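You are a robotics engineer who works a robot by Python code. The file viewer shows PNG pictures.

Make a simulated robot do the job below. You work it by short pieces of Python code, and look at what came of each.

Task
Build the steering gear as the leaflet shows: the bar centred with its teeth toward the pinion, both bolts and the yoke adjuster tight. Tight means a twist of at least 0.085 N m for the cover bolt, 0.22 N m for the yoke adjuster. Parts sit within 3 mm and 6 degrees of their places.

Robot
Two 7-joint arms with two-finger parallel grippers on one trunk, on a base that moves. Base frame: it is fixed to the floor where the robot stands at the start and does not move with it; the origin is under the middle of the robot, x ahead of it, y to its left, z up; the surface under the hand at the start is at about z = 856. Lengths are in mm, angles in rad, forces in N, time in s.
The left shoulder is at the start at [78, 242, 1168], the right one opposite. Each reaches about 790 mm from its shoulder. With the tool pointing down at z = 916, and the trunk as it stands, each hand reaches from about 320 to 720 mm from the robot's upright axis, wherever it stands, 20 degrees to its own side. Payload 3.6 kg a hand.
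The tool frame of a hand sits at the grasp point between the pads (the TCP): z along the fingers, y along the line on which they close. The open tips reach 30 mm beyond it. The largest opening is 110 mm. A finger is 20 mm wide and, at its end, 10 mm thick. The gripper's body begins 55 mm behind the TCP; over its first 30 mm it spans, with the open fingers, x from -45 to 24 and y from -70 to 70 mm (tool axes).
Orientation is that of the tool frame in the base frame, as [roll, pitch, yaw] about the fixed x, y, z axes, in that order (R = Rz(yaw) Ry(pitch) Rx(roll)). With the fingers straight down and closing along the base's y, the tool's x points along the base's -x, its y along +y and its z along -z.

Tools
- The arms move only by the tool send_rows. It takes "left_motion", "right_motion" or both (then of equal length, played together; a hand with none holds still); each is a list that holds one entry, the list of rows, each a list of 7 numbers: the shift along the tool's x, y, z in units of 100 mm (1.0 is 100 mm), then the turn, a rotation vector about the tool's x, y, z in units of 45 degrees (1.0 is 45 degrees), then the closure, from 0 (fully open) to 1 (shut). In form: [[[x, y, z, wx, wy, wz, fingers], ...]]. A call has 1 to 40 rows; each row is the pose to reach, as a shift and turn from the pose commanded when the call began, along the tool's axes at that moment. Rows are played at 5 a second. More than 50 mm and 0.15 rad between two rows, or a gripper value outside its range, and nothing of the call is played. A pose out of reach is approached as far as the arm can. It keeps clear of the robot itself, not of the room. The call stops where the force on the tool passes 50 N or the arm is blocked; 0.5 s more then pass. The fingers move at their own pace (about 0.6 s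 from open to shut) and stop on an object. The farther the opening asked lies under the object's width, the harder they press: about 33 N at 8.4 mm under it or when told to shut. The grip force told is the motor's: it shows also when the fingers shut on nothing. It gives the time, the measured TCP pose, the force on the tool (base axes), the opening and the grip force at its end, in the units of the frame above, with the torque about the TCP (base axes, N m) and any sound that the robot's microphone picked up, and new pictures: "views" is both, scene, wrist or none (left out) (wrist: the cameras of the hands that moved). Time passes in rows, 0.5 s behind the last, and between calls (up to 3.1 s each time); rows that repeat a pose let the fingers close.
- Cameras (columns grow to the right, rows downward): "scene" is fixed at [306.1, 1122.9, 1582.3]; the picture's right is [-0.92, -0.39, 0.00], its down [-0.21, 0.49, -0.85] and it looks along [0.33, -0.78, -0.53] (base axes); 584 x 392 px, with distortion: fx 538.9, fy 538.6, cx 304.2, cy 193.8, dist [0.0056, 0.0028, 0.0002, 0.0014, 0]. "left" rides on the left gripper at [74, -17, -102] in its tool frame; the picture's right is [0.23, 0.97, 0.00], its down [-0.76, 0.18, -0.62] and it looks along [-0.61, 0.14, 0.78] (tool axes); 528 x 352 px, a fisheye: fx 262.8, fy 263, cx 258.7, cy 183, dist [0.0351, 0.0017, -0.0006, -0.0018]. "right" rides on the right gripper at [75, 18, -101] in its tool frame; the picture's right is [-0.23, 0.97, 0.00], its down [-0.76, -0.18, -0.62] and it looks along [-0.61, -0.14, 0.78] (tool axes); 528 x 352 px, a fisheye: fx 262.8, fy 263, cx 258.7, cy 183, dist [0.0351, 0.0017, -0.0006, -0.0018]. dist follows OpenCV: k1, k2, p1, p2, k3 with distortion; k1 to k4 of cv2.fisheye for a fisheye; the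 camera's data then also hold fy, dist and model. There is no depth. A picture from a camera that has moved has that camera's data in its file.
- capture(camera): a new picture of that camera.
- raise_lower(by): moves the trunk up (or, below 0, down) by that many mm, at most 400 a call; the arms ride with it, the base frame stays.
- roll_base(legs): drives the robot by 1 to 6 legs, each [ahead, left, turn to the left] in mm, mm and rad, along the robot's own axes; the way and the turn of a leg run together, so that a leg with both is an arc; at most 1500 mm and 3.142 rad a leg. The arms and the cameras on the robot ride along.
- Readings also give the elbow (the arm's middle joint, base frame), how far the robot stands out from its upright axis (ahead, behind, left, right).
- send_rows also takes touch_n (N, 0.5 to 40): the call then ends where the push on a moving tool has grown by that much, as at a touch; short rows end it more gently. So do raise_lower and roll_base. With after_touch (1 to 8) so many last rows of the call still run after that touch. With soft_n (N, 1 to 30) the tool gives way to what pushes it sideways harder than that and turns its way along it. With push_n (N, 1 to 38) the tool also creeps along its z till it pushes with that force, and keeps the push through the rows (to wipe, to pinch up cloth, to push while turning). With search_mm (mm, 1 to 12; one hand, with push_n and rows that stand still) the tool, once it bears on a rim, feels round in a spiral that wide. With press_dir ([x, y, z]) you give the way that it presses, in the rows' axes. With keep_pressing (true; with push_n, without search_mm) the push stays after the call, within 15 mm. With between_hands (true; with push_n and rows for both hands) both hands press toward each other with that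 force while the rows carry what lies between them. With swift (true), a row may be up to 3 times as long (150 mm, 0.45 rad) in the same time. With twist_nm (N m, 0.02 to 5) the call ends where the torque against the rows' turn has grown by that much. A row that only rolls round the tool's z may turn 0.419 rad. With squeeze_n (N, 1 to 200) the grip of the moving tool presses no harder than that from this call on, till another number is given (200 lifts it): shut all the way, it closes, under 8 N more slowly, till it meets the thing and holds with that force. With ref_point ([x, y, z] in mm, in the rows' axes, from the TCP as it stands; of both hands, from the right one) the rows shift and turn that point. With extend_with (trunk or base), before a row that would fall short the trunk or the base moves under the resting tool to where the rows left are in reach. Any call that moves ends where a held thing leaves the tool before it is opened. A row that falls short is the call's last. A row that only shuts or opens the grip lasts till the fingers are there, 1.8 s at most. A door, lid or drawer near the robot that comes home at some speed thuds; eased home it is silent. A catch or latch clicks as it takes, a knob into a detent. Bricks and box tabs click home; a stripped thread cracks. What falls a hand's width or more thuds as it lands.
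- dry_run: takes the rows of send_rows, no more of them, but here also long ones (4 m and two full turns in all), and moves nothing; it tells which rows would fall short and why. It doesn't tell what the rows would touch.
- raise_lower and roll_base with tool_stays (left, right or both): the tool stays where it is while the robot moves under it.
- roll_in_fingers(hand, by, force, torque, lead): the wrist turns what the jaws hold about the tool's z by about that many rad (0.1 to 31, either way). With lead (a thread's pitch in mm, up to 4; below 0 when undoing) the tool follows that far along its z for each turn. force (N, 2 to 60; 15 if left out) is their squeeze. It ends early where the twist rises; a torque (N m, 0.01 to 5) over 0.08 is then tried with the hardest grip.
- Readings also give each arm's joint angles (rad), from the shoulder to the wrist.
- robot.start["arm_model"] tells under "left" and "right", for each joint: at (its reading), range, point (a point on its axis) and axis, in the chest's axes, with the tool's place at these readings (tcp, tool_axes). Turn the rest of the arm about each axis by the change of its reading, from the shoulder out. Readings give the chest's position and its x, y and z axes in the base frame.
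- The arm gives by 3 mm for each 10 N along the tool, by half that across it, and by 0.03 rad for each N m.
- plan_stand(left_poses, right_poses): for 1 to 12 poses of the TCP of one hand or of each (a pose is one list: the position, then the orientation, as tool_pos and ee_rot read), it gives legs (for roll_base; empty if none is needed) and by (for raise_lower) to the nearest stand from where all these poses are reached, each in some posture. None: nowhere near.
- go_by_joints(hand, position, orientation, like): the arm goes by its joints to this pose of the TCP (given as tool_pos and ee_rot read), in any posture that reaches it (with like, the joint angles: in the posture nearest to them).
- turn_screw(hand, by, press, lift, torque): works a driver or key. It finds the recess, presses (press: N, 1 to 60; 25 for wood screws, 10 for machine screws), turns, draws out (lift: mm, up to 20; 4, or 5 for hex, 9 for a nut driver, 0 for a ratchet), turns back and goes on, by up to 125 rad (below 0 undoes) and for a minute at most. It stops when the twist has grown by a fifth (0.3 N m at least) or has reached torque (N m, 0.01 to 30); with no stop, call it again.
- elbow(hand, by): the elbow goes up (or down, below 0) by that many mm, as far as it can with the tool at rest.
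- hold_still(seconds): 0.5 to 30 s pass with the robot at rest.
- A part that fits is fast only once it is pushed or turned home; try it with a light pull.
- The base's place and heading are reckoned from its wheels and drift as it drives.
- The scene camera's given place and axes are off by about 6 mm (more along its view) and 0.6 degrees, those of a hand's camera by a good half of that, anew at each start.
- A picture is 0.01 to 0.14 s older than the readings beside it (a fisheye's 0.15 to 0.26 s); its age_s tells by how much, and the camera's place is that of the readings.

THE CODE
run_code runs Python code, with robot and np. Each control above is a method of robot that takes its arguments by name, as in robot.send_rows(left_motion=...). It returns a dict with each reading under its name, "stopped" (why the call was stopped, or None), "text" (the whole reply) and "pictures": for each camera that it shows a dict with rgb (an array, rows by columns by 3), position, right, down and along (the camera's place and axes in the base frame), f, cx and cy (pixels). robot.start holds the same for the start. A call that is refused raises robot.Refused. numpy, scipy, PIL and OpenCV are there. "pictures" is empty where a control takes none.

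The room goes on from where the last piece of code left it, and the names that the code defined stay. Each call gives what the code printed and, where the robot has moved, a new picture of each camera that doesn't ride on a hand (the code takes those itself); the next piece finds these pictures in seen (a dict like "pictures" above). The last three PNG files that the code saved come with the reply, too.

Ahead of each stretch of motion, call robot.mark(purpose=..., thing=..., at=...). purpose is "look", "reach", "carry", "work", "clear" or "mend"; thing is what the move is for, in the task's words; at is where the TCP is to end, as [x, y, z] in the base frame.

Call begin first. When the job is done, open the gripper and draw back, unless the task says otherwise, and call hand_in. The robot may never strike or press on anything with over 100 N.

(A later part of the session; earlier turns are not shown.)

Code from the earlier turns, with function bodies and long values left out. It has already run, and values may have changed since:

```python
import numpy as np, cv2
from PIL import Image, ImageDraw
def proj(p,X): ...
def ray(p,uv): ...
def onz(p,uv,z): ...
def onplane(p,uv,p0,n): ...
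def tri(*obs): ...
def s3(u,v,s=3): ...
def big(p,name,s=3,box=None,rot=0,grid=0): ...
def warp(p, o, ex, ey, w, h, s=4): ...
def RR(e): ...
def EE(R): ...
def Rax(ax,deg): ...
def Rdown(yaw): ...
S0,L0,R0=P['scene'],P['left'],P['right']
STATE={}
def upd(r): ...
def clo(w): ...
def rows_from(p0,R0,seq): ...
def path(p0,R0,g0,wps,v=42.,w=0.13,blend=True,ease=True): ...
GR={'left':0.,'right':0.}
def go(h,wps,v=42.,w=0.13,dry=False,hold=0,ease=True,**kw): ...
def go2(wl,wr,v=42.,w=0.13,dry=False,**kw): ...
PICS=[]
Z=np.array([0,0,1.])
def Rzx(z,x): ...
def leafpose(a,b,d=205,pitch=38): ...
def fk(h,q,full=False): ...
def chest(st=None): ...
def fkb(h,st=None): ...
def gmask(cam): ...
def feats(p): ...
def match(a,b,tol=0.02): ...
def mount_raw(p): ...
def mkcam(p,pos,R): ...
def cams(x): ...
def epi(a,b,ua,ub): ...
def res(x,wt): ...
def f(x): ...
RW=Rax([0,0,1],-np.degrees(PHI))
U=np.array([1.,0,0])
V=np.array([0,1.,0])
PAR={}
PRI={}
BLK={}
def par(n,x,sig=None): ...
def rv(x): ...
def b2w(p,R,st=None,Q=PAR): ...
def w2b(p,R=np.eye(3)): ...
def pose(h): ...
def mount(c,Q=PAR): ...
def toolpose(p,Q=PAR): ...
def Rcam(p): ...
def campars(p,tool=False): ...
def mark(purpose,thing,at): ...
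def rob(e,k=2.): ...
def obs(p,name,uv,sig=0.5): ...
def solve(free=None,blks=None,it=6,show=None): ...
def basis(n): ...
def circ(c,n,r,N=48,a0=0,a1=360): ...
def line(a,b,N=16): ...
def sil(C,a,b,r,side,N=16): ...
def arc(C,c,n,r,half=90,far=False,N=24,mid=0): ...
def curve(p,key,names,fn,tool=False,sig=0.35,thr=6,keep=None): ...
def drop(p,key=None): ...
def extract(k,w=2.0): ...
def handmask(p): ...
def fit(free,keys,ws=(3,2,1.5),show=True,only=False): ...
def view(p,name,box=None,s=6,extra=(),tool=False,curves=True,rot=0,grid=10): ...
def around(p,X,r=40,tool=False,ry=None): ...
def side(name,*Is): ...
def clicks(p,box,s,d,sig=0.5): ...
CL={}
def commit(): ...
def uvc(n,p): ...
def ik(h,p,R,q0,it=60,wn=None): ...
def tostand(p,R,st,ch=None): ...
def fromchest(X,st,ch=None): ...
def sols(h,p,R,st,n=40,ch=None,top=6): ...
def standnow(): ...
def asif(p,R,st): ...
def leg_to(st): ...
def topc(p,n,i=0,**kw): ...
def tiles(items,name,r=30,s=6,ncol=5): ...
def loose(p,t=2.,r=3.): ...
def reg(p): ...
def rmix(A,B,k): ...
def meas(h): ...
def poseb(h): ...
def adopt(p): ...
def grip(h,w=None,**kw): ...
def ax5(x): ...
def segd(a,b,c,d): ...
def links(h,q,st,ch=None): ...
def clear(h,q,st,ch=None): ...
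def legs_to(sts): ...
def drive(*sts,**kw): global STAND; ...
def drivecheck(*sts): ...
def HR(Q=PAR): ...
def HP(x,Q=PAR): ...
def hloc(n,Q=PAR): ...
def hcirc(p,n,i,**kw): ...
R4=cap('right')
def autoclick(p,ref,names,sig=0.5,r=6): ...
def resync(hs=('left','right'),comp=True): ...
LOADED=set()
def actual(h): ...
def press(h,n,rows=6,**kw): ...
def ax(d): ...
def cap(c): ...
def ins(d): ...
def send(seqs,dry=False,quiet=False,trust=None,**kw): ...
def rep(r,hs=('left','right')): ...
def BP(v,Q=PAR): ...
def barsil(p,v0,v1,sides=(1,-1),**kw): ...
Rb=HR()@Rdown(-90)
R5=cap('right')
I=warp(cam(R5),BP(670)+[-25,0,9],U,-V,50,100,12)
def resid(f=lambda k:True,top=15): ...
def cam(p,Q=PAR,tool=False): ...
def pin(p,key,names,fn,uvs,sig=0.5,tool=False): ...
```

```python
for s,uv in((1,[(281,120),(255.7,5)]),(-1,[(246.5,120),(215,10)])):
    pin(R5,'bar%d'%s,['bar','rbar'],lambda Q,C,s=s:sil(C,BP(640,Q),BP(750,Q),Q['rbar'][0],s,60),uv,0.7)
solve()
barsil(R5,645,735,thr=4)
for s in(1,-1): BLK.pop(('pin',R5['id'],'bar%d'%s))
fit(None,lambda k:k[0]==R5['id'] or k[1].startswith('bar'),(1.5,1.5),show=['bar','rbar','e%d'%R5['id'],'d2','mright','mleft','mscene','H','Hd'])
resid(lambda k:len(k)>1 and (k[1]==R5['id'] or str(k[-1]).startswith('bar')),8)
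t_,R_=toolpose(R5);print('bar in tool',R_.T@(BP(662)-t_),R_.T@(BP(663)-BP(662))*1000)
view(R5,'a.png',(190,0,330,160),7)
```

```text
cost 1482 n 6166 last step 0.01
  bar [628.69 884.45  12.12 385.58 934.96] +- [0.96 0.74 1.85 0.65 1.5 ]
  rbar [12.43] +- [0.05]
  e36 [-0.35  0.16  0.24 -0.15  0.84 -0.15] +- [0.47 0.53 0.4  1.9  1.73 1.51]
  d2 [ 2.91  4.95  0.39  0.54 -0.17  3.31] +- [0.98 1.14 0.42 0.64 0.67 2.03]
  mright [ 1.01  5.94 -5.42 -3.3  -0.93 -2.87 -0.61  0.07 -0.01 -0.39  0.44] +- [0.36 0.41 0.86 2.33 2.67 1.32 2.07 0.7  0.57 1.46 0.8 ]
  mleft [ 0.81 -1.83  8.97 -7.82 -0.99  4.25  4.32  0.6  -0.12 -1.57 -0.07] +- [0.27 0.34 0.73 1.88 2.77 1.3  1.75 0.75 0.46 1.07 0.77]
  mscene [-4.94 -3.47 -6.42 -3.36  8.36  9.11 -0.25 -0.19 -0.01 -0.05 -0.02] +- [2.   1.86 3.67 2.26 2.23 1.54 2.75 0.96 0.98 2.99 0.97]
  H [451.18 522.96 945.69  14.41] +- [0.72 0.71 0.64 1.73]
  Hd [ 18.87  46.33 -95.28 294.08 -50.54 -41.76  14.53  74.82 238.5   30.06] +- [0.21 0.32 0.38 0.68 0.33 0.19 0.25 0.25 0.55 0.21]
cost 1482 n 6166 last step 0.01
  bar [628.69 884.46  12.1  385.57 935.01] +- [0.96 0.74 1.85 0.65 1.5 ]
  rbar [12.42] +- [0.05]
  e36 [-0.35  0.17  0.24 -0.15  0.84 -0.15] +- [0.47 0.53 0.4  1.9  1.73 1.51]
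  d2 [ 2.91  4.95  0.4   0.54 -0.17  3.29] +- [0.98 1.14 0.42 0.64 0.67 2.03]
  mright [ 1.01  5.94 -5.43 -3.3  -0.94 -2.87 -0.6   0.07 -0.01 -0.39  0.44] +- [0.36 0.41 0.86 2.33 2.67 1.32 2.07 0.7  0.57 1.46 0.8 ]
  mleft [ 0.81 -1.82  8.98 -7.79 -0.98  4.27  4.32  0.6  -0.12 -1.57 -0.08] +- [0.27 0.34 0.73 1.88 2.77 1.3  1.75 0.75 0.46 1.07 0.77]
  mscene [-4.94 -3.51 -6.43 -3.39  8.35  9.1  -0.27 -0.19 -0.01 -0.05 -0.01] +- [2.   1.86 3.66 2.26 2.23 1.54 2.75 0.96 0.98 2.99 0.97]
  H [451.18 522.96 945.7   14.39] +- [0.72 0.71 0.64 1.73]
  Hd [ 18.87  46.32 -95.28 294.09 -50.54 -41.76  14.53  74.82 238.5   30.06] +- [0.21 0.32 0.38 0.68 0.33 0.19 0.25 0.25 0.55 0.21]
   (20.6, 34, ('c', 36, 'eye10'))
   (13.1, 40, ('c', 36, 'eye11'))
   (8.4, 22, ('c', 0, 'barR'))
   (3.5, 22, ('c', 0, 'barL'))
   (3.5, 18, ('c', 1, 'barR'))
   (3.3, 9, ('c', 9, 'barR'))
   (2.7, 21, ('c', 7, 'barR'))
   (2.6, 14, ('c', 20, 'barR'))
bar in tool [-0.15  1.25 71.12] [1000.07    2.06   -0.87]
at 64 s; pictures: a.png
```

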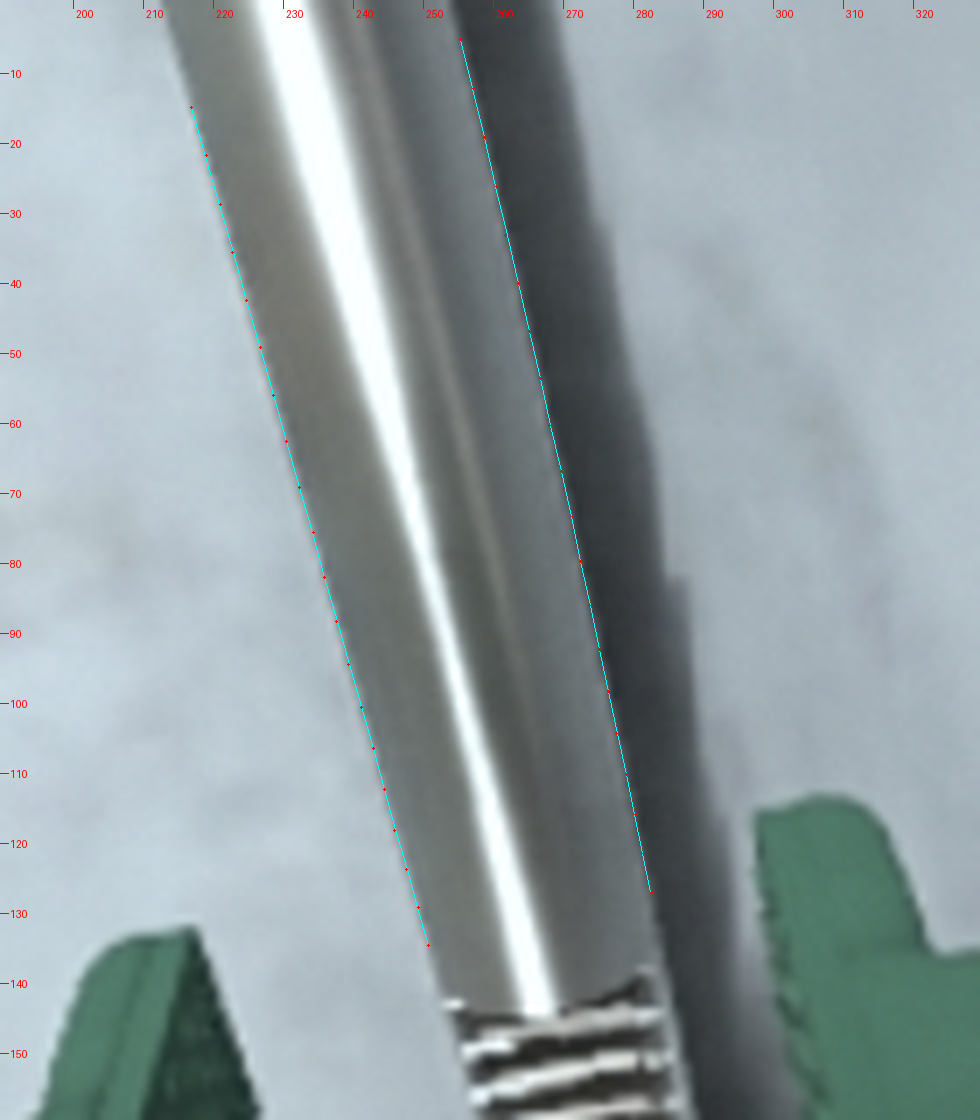

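```python
adopt(R5)
g=BP(662)+[0,0,15]
mark('reach','bar',g)
s=path(*pose('right'),GR['right'],[(g,Rb,clo(40))],v=22)
r=send({'right':s+[(g,Rb,1.)]})
R6=cap('right');S6=cap('scene')
LOADED.add('right')
mark('carry','bar',g+[0,0,16])
r=send({'right':[(g+[0,0,d],Rb,1.) for d in(3,8,13,16,16,16,16)]})
R7=cap('right');S7=cap('scene')
side('a.png',view(R6,'tmp.jpg',(170,0,340,220),5),view(R7,'tmp.jpg',(170,0,340,220),5))
barsil(S7,395,475);barsil(S7,700,760);barsil(S7,830,925)
view(S7,'b.png',(75,180,315,345),7)
```

```text
[right] read [628.45 661.55 899.71] est [628.65 661.95 899.48] miss [-0.22 -0.45  0.25] [ 0.03 -0.22 -0.05] F [-2.31 -0.12  0.6 ]
t 65.6 stopped: None
  right F [-2.31 -0.12  0.6 ] T [-0.05  0.05 -0.04] w 24.8 gf 33.3 q [ 1.68  0.46 -1.74  1.18 -2.04  1.64 -1.1 ]
  [right] read [628.55 662.97 915.01] est [628.67 662.   915.46] miss [-0.12  0.97 -0.45] [-0.08 -0.1  -0.05] F [ -0.15   0.01 -19.21]
t 67.9 stopped: None
  right F [  0.62  -0.51 -19.8 ] T [0.03 0.   0.02] w 24.8 gf 32.9 q [ 1.72  0.47 -1.74  1.2  -2.03  1.67 -1.11]
at 68 s; pictures: scene, a.png, b.png
```

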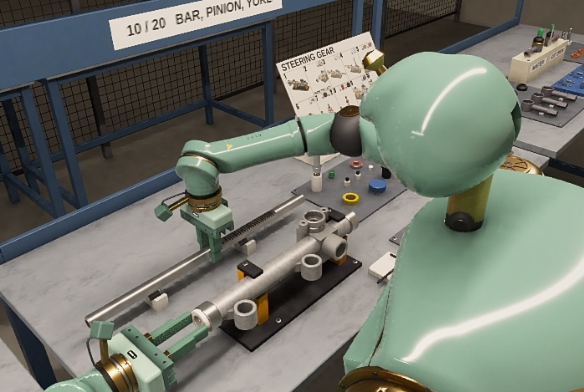

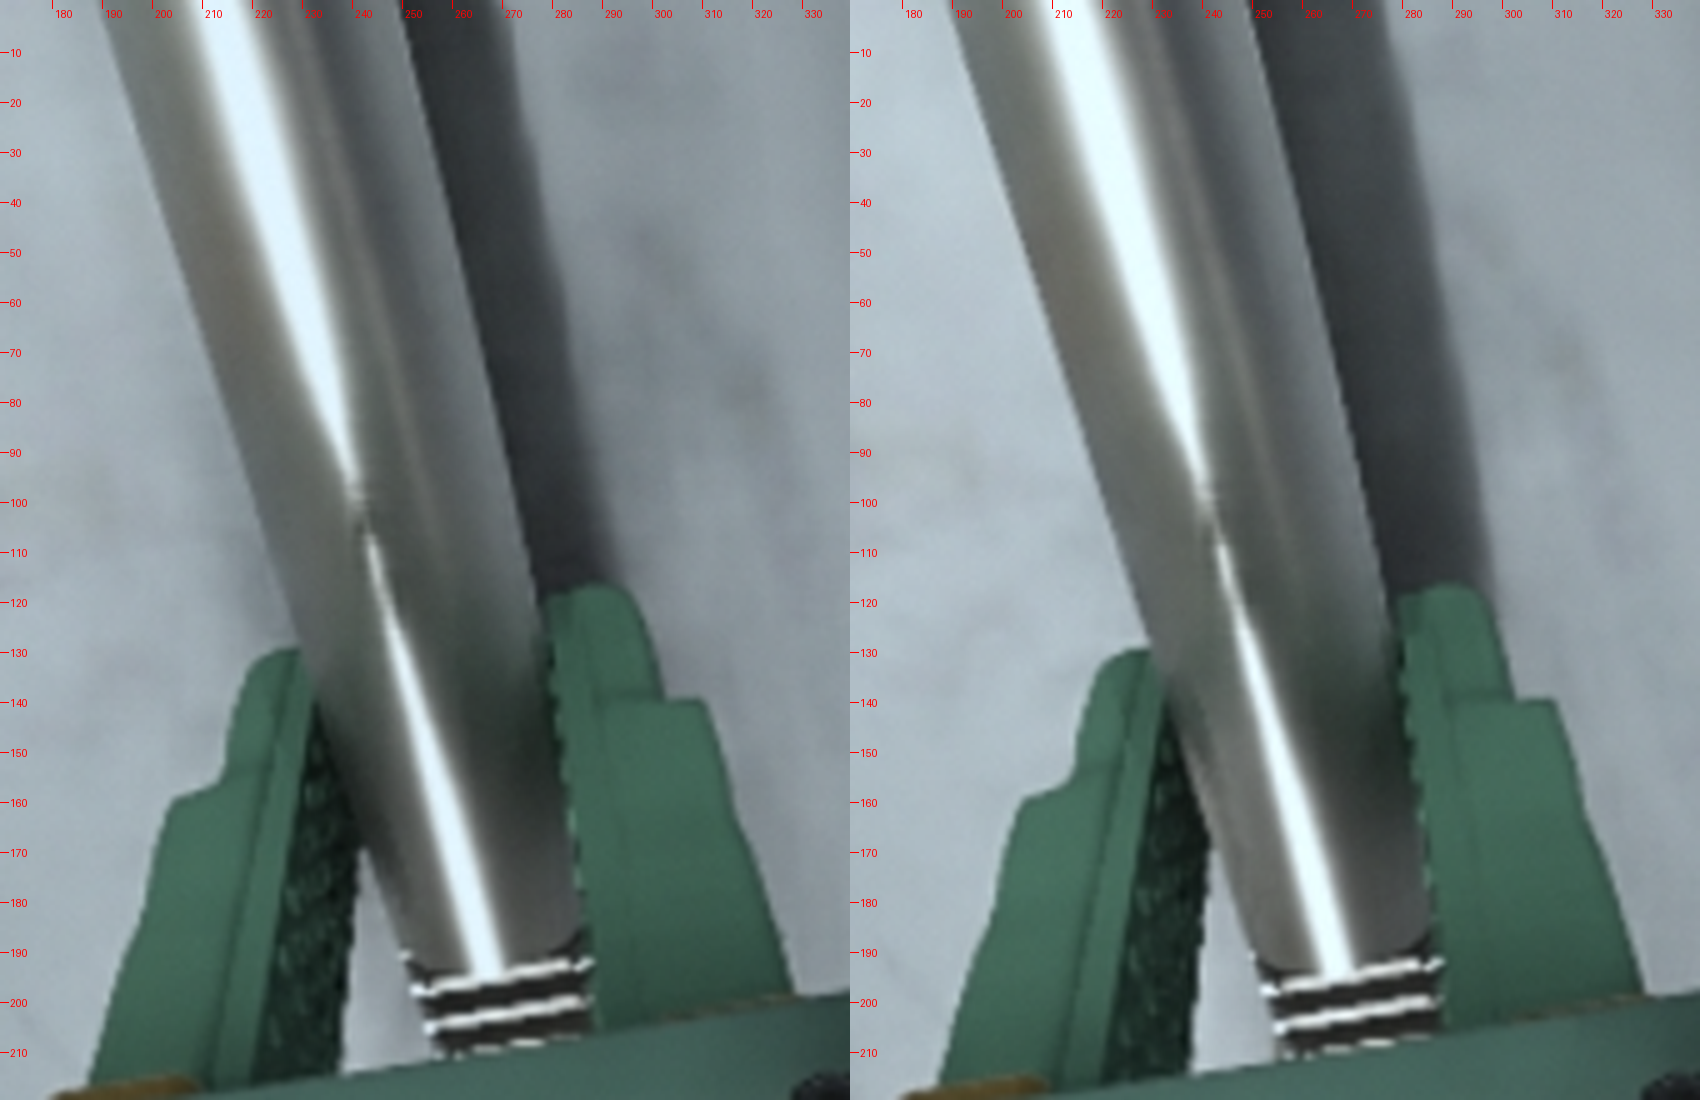

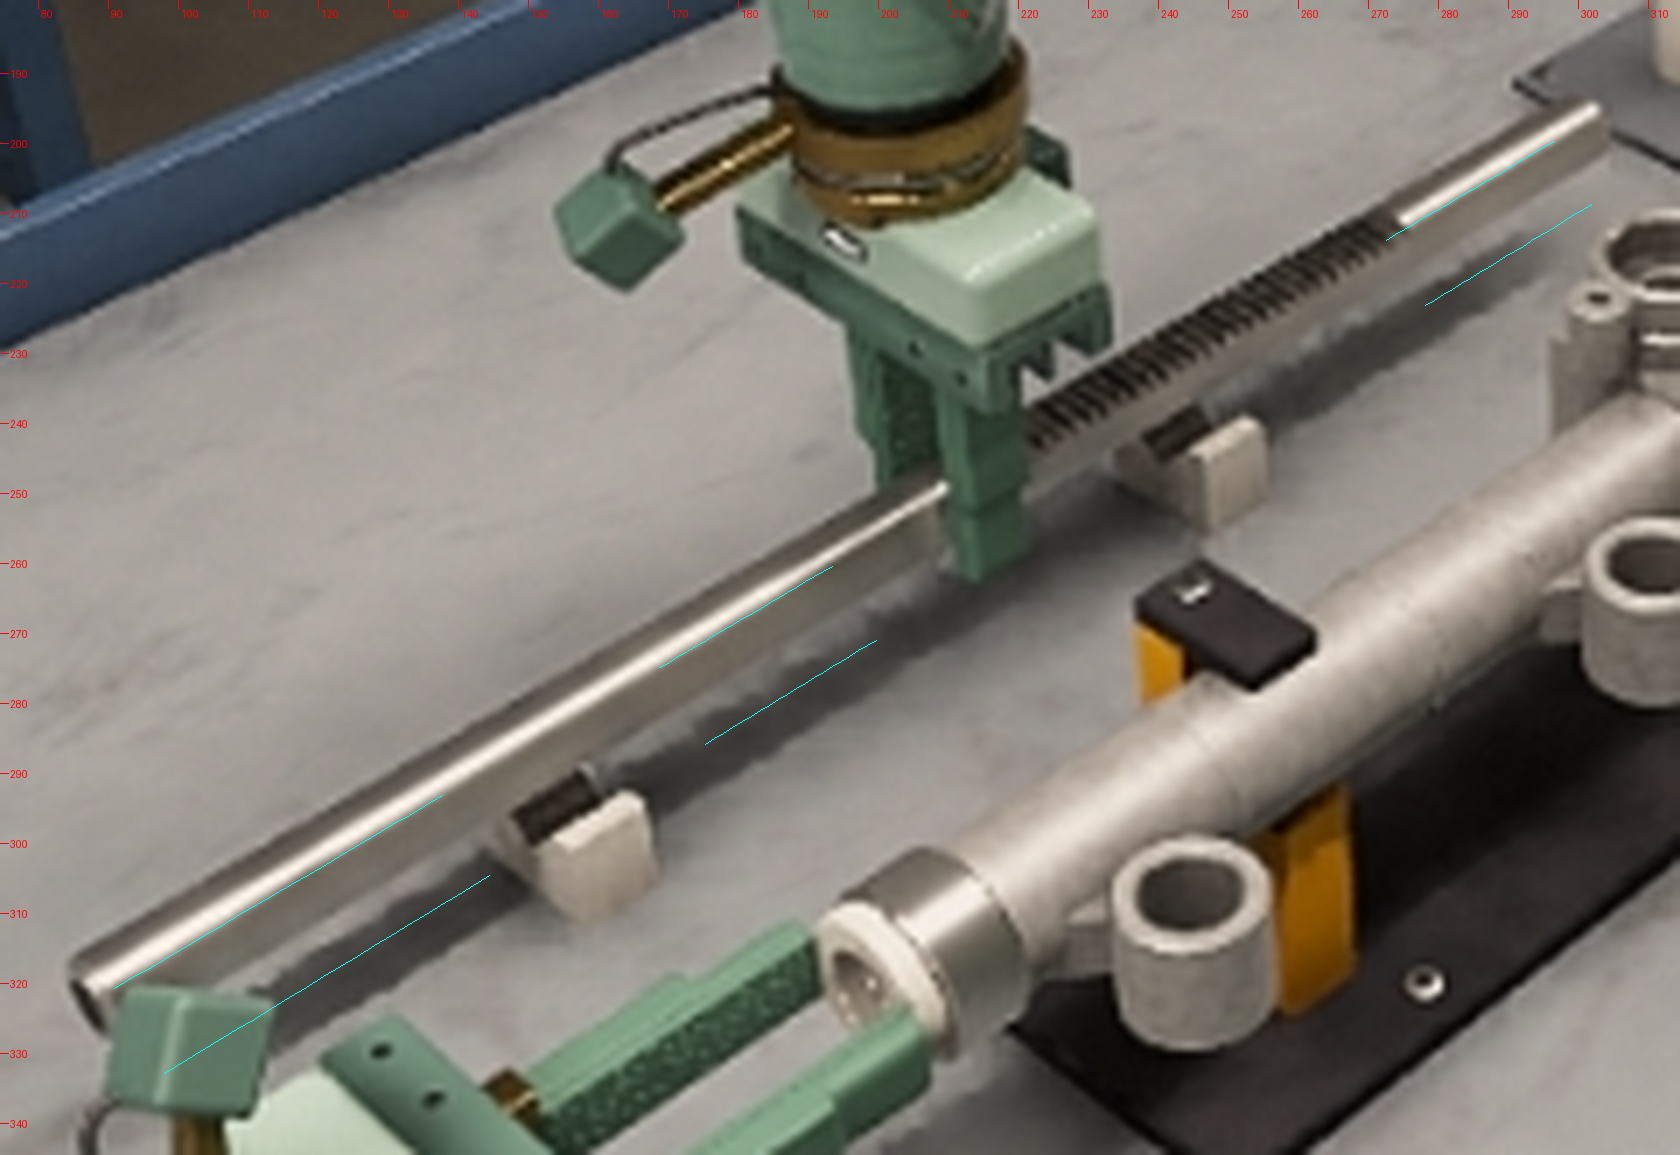

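```python
drop(S7)
fR=PAR['Hd'][2]
tipd=PAR['bar'][4]-662;print(tipd)
def barT(d): return HP([0,fR+d-tipd,15])   # tip d mm inside the right face
wps=[([592,640,965],Rb,None),([550,520,978],Rb,None),([542,220,975],Rb,None),([520,142,968],Rb,None),(barT(-15),Rb,None)]
go('right',wps,dry=True)
mark('carry','bar',barT(-15))
r=go('right',wps,v=30,hold=2)
R8=cap('right');S8=cap('scene')
ex=[circ(PAR['endR'],V,22),sil(cam(S8),HP([0,fR-15,0]),HP([0,fR-150,0]),12.4,1),sil(cam(S8),HP([0,fR-15,0]),HP([0,fR-150,0]),12.4,-1),circ(HP([0,fR-15,0]),V,12.4)]
side('a.png',view(S8,'tmp.jpg',(330,180,390,240),14,extra=ex),view(S8,'tmp.jpg',(330,180,390,240),14))
view(R8,'b.png',s=3)
```

```text
273.0053782405482
every row is in reach
  [right] read [457.64 140.9  960.1 ] est [456.7  139.71 960.7 ] miss [ 0.95  1.19 -0.6 ] [ 0.26  0.08 -0.05] F [ -0.08  -0.06 -19.49]
t 73.6 stopped: None
  right F [  0.09   0.04 -20.2 ] T [-0.01 -0.01  0.  ] w 24.3 gf 33.3 q [ 1.96  1.82 -1.76  1.55 -2.25  1.94 -2.22]
at 74 s; pictures: scene, a.png, b.png
```

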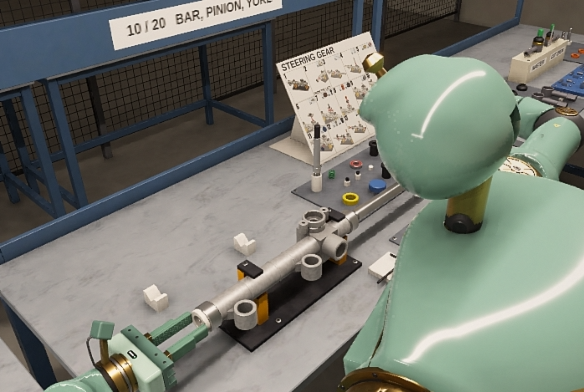

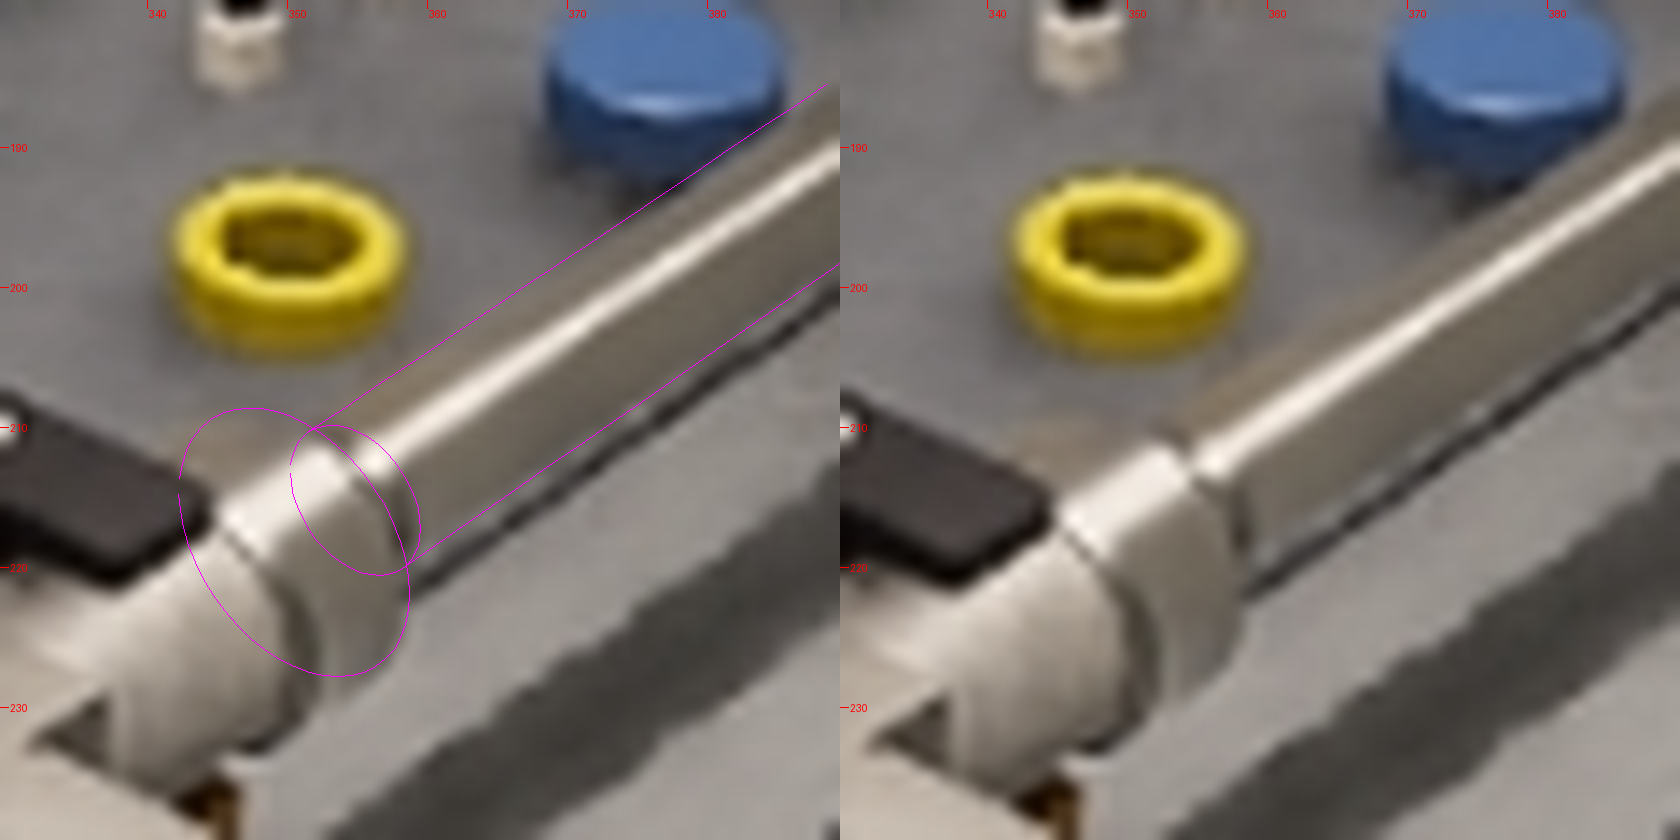

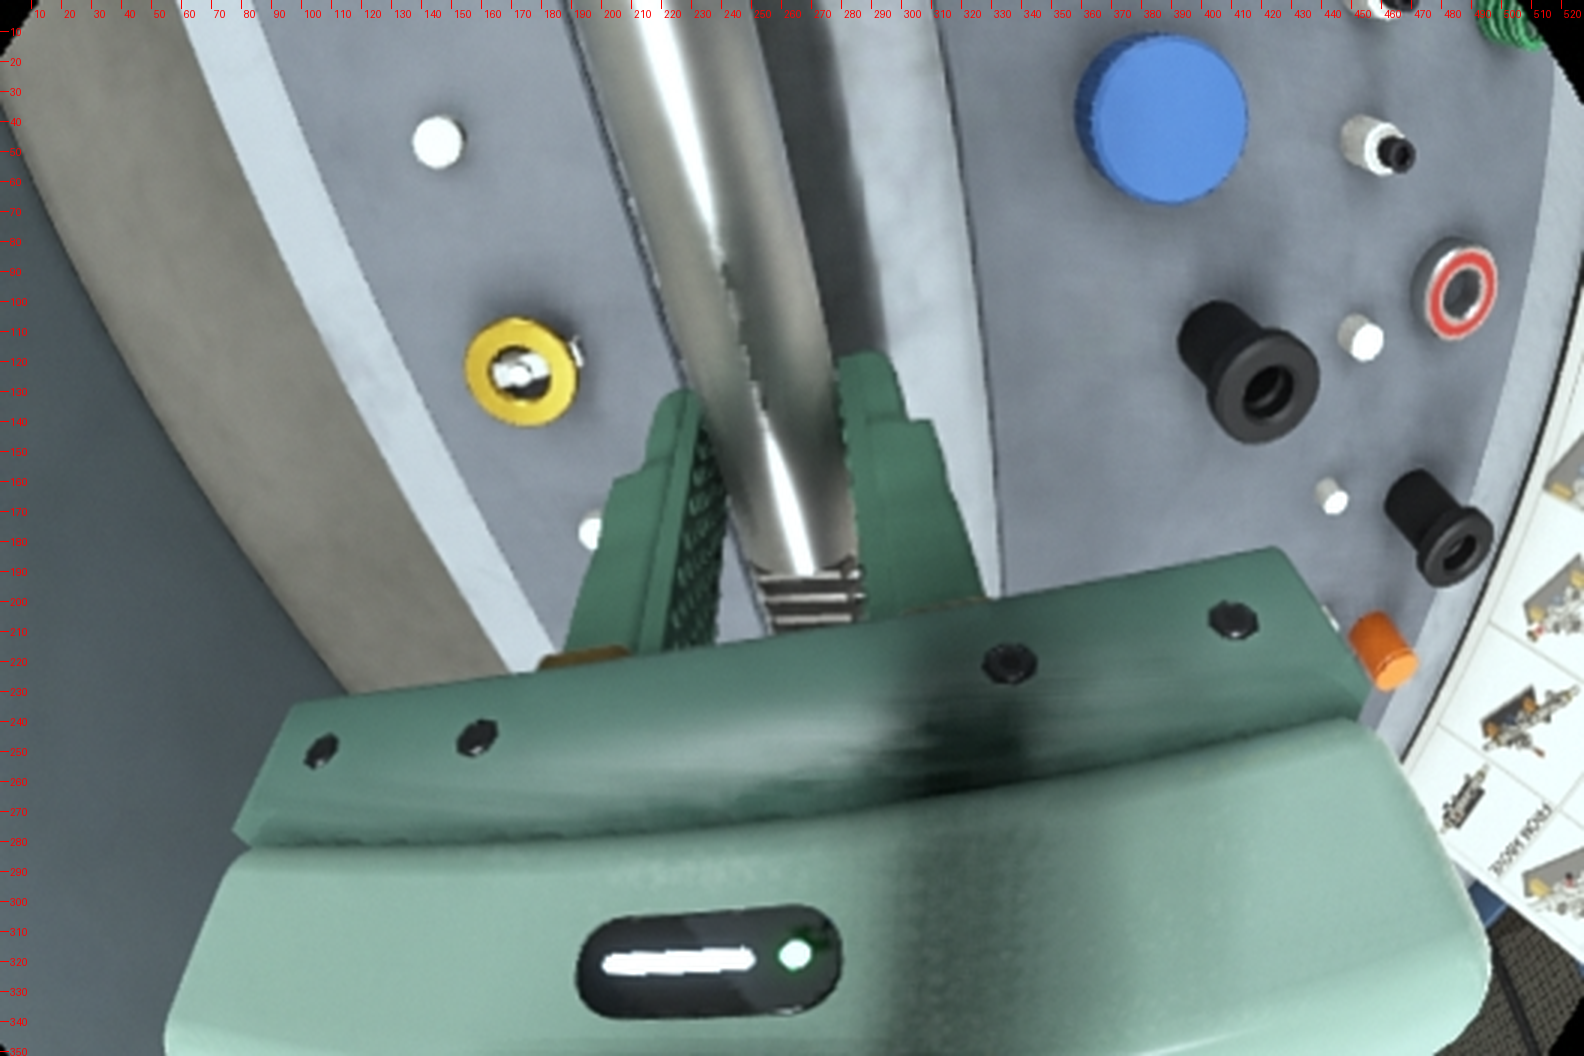

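```python
par('rt2b',[7.3],2);par('rbear',[16,14.5],2);par('rb1',[16.5,9],2)
topc(R8,'blue',0);topc(R8,'gold',0);topc(R8,'t2b',0);topc(L0,'t2b',0)
clicks(R8,(0,0),3,dict(pegC=(1366,341),bolt2=(1400,155),bear=(1462,291),b1=(1267,385),b2=(1459,551),orange=(1396,668)),0.7);commit()
def hbar(n,Q,x): return np.array([x,Q[n][0]+Q[n][2]*1e-3*x,Q[n][1]+Q[n][3]*1e-3*x])
def heldbar(p,n,x0=8,x1=80):
    par(n,[0,15,0,0],[1,3,10,20])
    for s in(1,-1): curve(p,'hbar%d'%s,[n,'rbar'],lambda Q,C,s=s:sil(C,hbar(n,Q,x0),hbar(n,Q,x1),Q['rbar'][0],s,40),tool=True,thr=4)
for p,n in((R6,'hr6'),(R7,'hr7'),(R8,'hr8')): heldbar(p,n,15,78)
fit(['hr6','hr7','hr8'],lambda k:k[1].startswith('hbar'),(2,1.5,1.2))
fit(['e%d'%R8['id']],lambda k:k[0]==R8['id'],(3,2),show=True)
fit(None,lambda k:k[0]==R8['id'],(1.5,),show=['e%d'%R8['id'],'d2','H','Hd','mright','hr6','hr8'])
t_,R_=toolpose(R8)
for x in(0,273): print(HR().T@(t_+R_@hbar('hr8',PAR,x)-PAR['endR']))
side('a.png',view(R6,'tmp.jpg',(180,0,320,220),5),view(R8,'tmp.jpg',(180,0,320,220),5))
tiles([(R8,'blue'),(R8,'gold'),(R8,'t2b')],'b.png',36,7,3)
```

```text
cost 20 n 231 last step 0.00
  hr6 [ 0.21 15.36  0.67  6.47] +- [ 0.11  0.62  2.14 11.57]
  hr7 [ 0.19 15.24  1.11  5.32] +- [ 0.11  0.61  2.15 11.48]
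  hr8 [ 0.26 14.54  2.72 -4.39] +- [ 0.11  0.63  2.13 11.71]
cost 140 n 129 last step 0.21
cost 1565 n 6507 last step 0.02
  e41 [ 0.65  0.77 -0.89  1.42  1.36 -2.3 ] +- [0.58 0.57 0.43 1.88 1.75 1.52]
  d2 [ 3.63  5.88 -0.1   1.08 -0.1   3.71] +- [0.75 0.83 0.39 0.62 0.67 1.58]
  H [451.34 523.32 945.43  13.83] +- [0.71 0.62 0.62 1.65]
  Hd [ 18.97  46.34 -95.44 294.4  -50.55 -41.78  14.57  74.89 238.8   30.08] +- [0.21 0.31 0.35 0.62 0.33 0.18 0.24 0.24 0.49 0.21]
  mright [ 1.36  5.81 -4.95 -3.3  -2.73 -2.78 -1.96  0.11 -0.12  0.45  0.25] +- [0.32 0.39 0.79 2.25 2.54 1.19 1.94 0.69 0.56 1.4  0.78]
  hr6 [ 0.28 15.5   1.79  7.15] +- [ 0.23  0.88  2.49 11.63]
  hr8 [ 0.33 14.59  3.85 -2.4 ] +- [ 0.23  0.9   2.48 11.89]
[   1.85 -286.54   -0.78]
[  3.18 -13.55   0.41]
at 74 s; pictures: a.png, b.png
```

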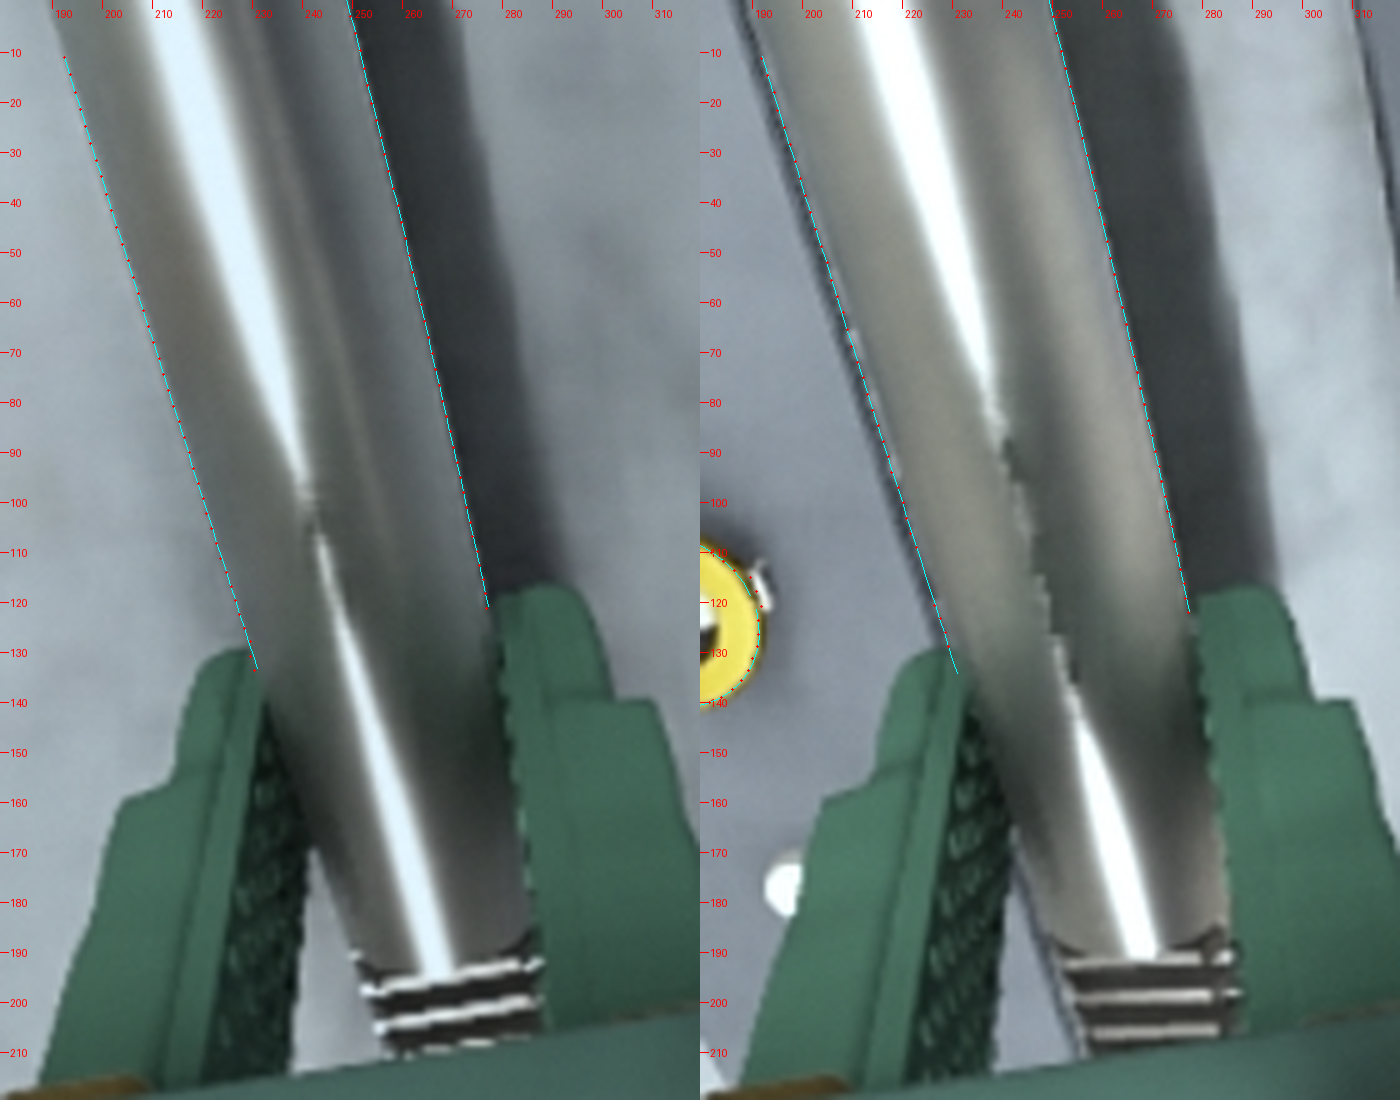

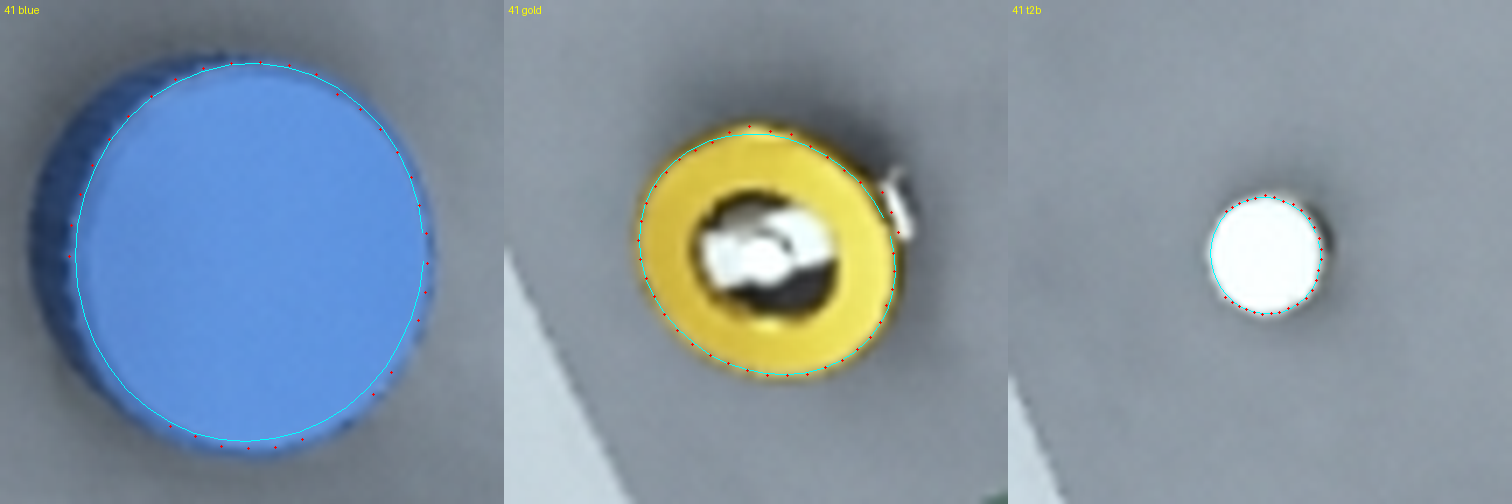

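```python
def enh(p,box,s=12,g=0.7):
    im=(255*(p['rgb']/255.)**g).astype(np.uint8);return big(im,'tmp.jpg',s,box,grid=10)
side('a.png',enh(R7,(222,120,297,215)),enh(R8,(222,120,297,215)))
for p in(R7,R8):
    for row in(20,60,100,150,160,170,180):
        g=p['rgb'][row].astype(float).mean(1)
        x0=int(195+(row-20)*0.322);print(p['id'],row,x0-5,g[x0-5:x0+9].round().astype(int))
```

```text
39 20 190 [198 199 200 201 199 160 118 110 108 107 110 110 107 107]
39 60 202 [198 197 198 200 201 181 143 111 104 102 102 101 103 102]
39 100 215 [186 184 181 181 175 153 111 101 100  98  96  97 100  98]
39 150 231 [ 36  40  46  33  27  53  83  90  82  75  81  89 102 111]
39 160 235 [ 22  21  23  27  61 117 121 115 106 104 107 111 110 108]
39 170 238 [ 24  26  32  70 131 144 124 108 101  98 100 105 104 105]
39 180 241 [160 176 175 173 172 152 120 106 105 101  98 100 100  99]
41 20 190 [162 148 129 102  92 119 135 123 120 123 127 130 133 132]
41 60 202 [158 156 128 107  79  94 131 126 117 118 121 126 125 127]
41 100 215 [149 140 113  85  75  88 106 115 118 118 123 128 130 129]
41 150 231 [44 42 55 56 39 38 46 50 49 48 56 57 60 64]
41 160 235 [33 25 25 22 19 25 42 48 50 53 52 56 63 71]
41 170 238 [30 32 37 43 63 87 97 84 81 75 71 74 83 96]
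41 180 241 [127 147 137 109  92  96 109 115 112 109 110 111 113 115]
at 74 s; pictures: a.png
```

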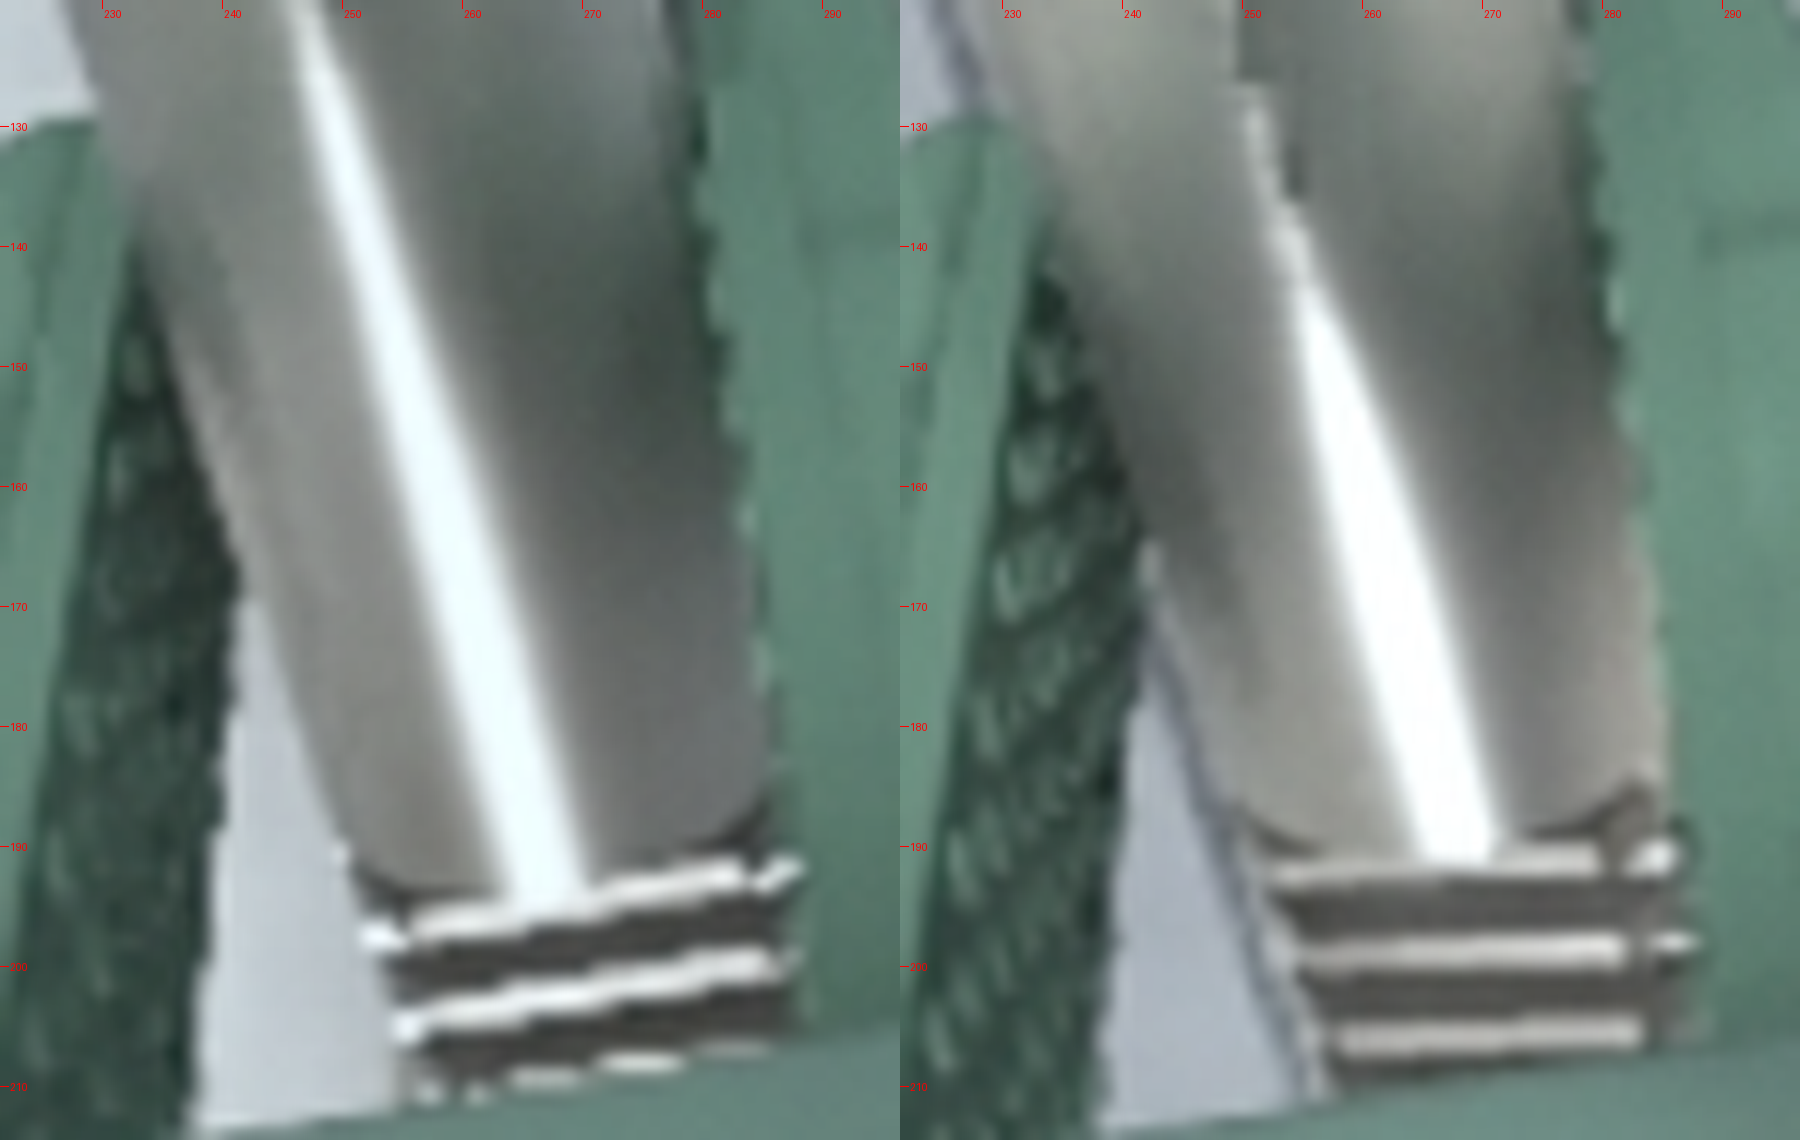

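```python
drop(R8,'hbar');adopt(R8)
hb=np.array([0,0.2,17.7])
Rb=HR()@Rax(Z,0.1)@Rdown(-90)
fR=PAR['Hd'][2]
def barT(d,o=(0,0,0)): return HP(np.array([0,fR+d-tipd,0])+o)-Rb@hb
print(barT(-15)-pose('right')[0])
mark('work','bar',barT(60))
r=go('right',[(barT(-10),Rb,None),(barT(60),Rb,None)],v=5,ease=False,touch_n=7)
print('depth',(actual('right')[0]-barT(0))[1])
S9=cap('scene');view(S9,'a.png',(330,180,390,240),12,extra=ex)
```

```text
[-1.7  -1.46  3.91]
  [right] read [456.65 214.53 962.89] est [455.4  214.9  963.13] miss [ 1.24 -0.37 -0.24] [ 0.12  0.09 -0.02] F [  0.63  -0.83 -20.1 ]
t 77.2 stopped: None
  right F [  0.63  -0.83 -20.1 ] T [-0.09 -0.02 -0.09] w 24.4 gf 32.5 q [ 2.02  1.82 -1.82  1.81 -2.28  1.97 -1.98]
depth 59.62561070579048
at 77 s; pictures: scene, a.png
```

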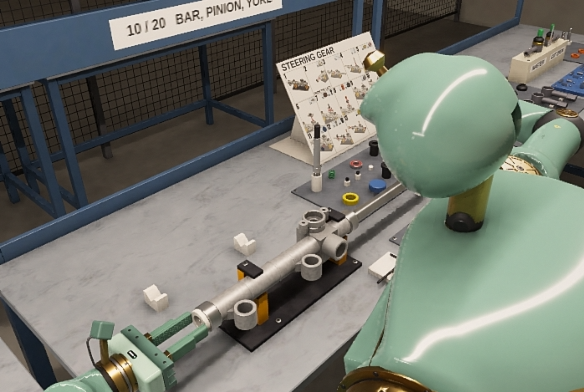

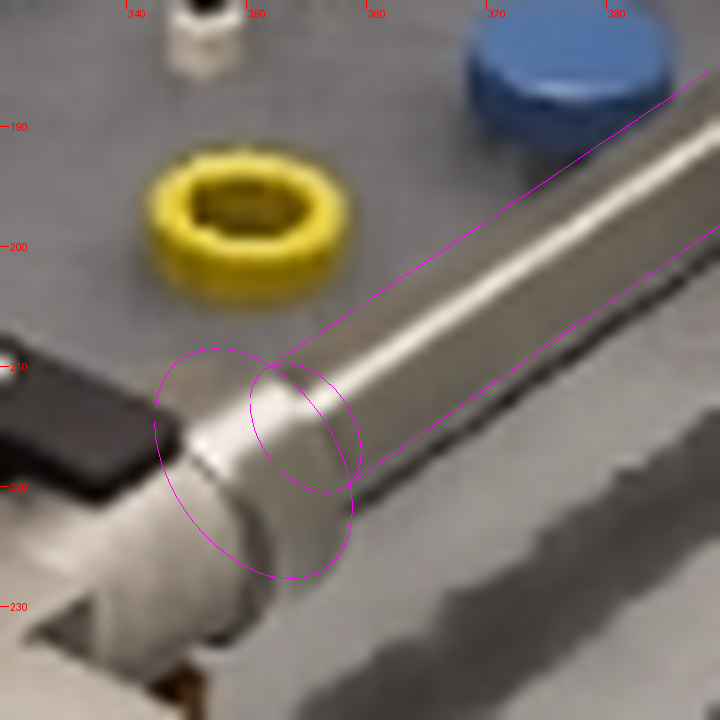

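```python
mark('work','bar',barT(255))
r=go('right',[(barT(255,(-0.2,0,-0.2)),Rb,None)],v=5,ease=False,touch_n=12)
print('depth',(actual('right')[0]-barT(0))[1],RW@STATE['left_force'])
R9=cap('right');view(R9,'a.png',s=3,extra=[circ(PAR['endR'],V,22),PAR['csR'][None],PAR['holeR'][None]])
```

```text
[right] read [453.31 410.13 961.4 ] est [452.51 409.88 962.93] miss [ 0.81  0.24 -1.53] [ 0.06 -0.04  0.09] F [  1.83  -1.45 -16.8 ]
t 85.7 stopped: None
  right F [  1.83  -1.45 -16.8 ] T [-0.01 -0.06 -0.05] w 24.3 gf 33.1 q [ 1.93  1.51 -1.81  2.2  -2.17  1.85 -1.23]
depth 255.22123202475217 [-1.11  8.88  0.6 ]
at 86 s; pictures: scene, a.png
```

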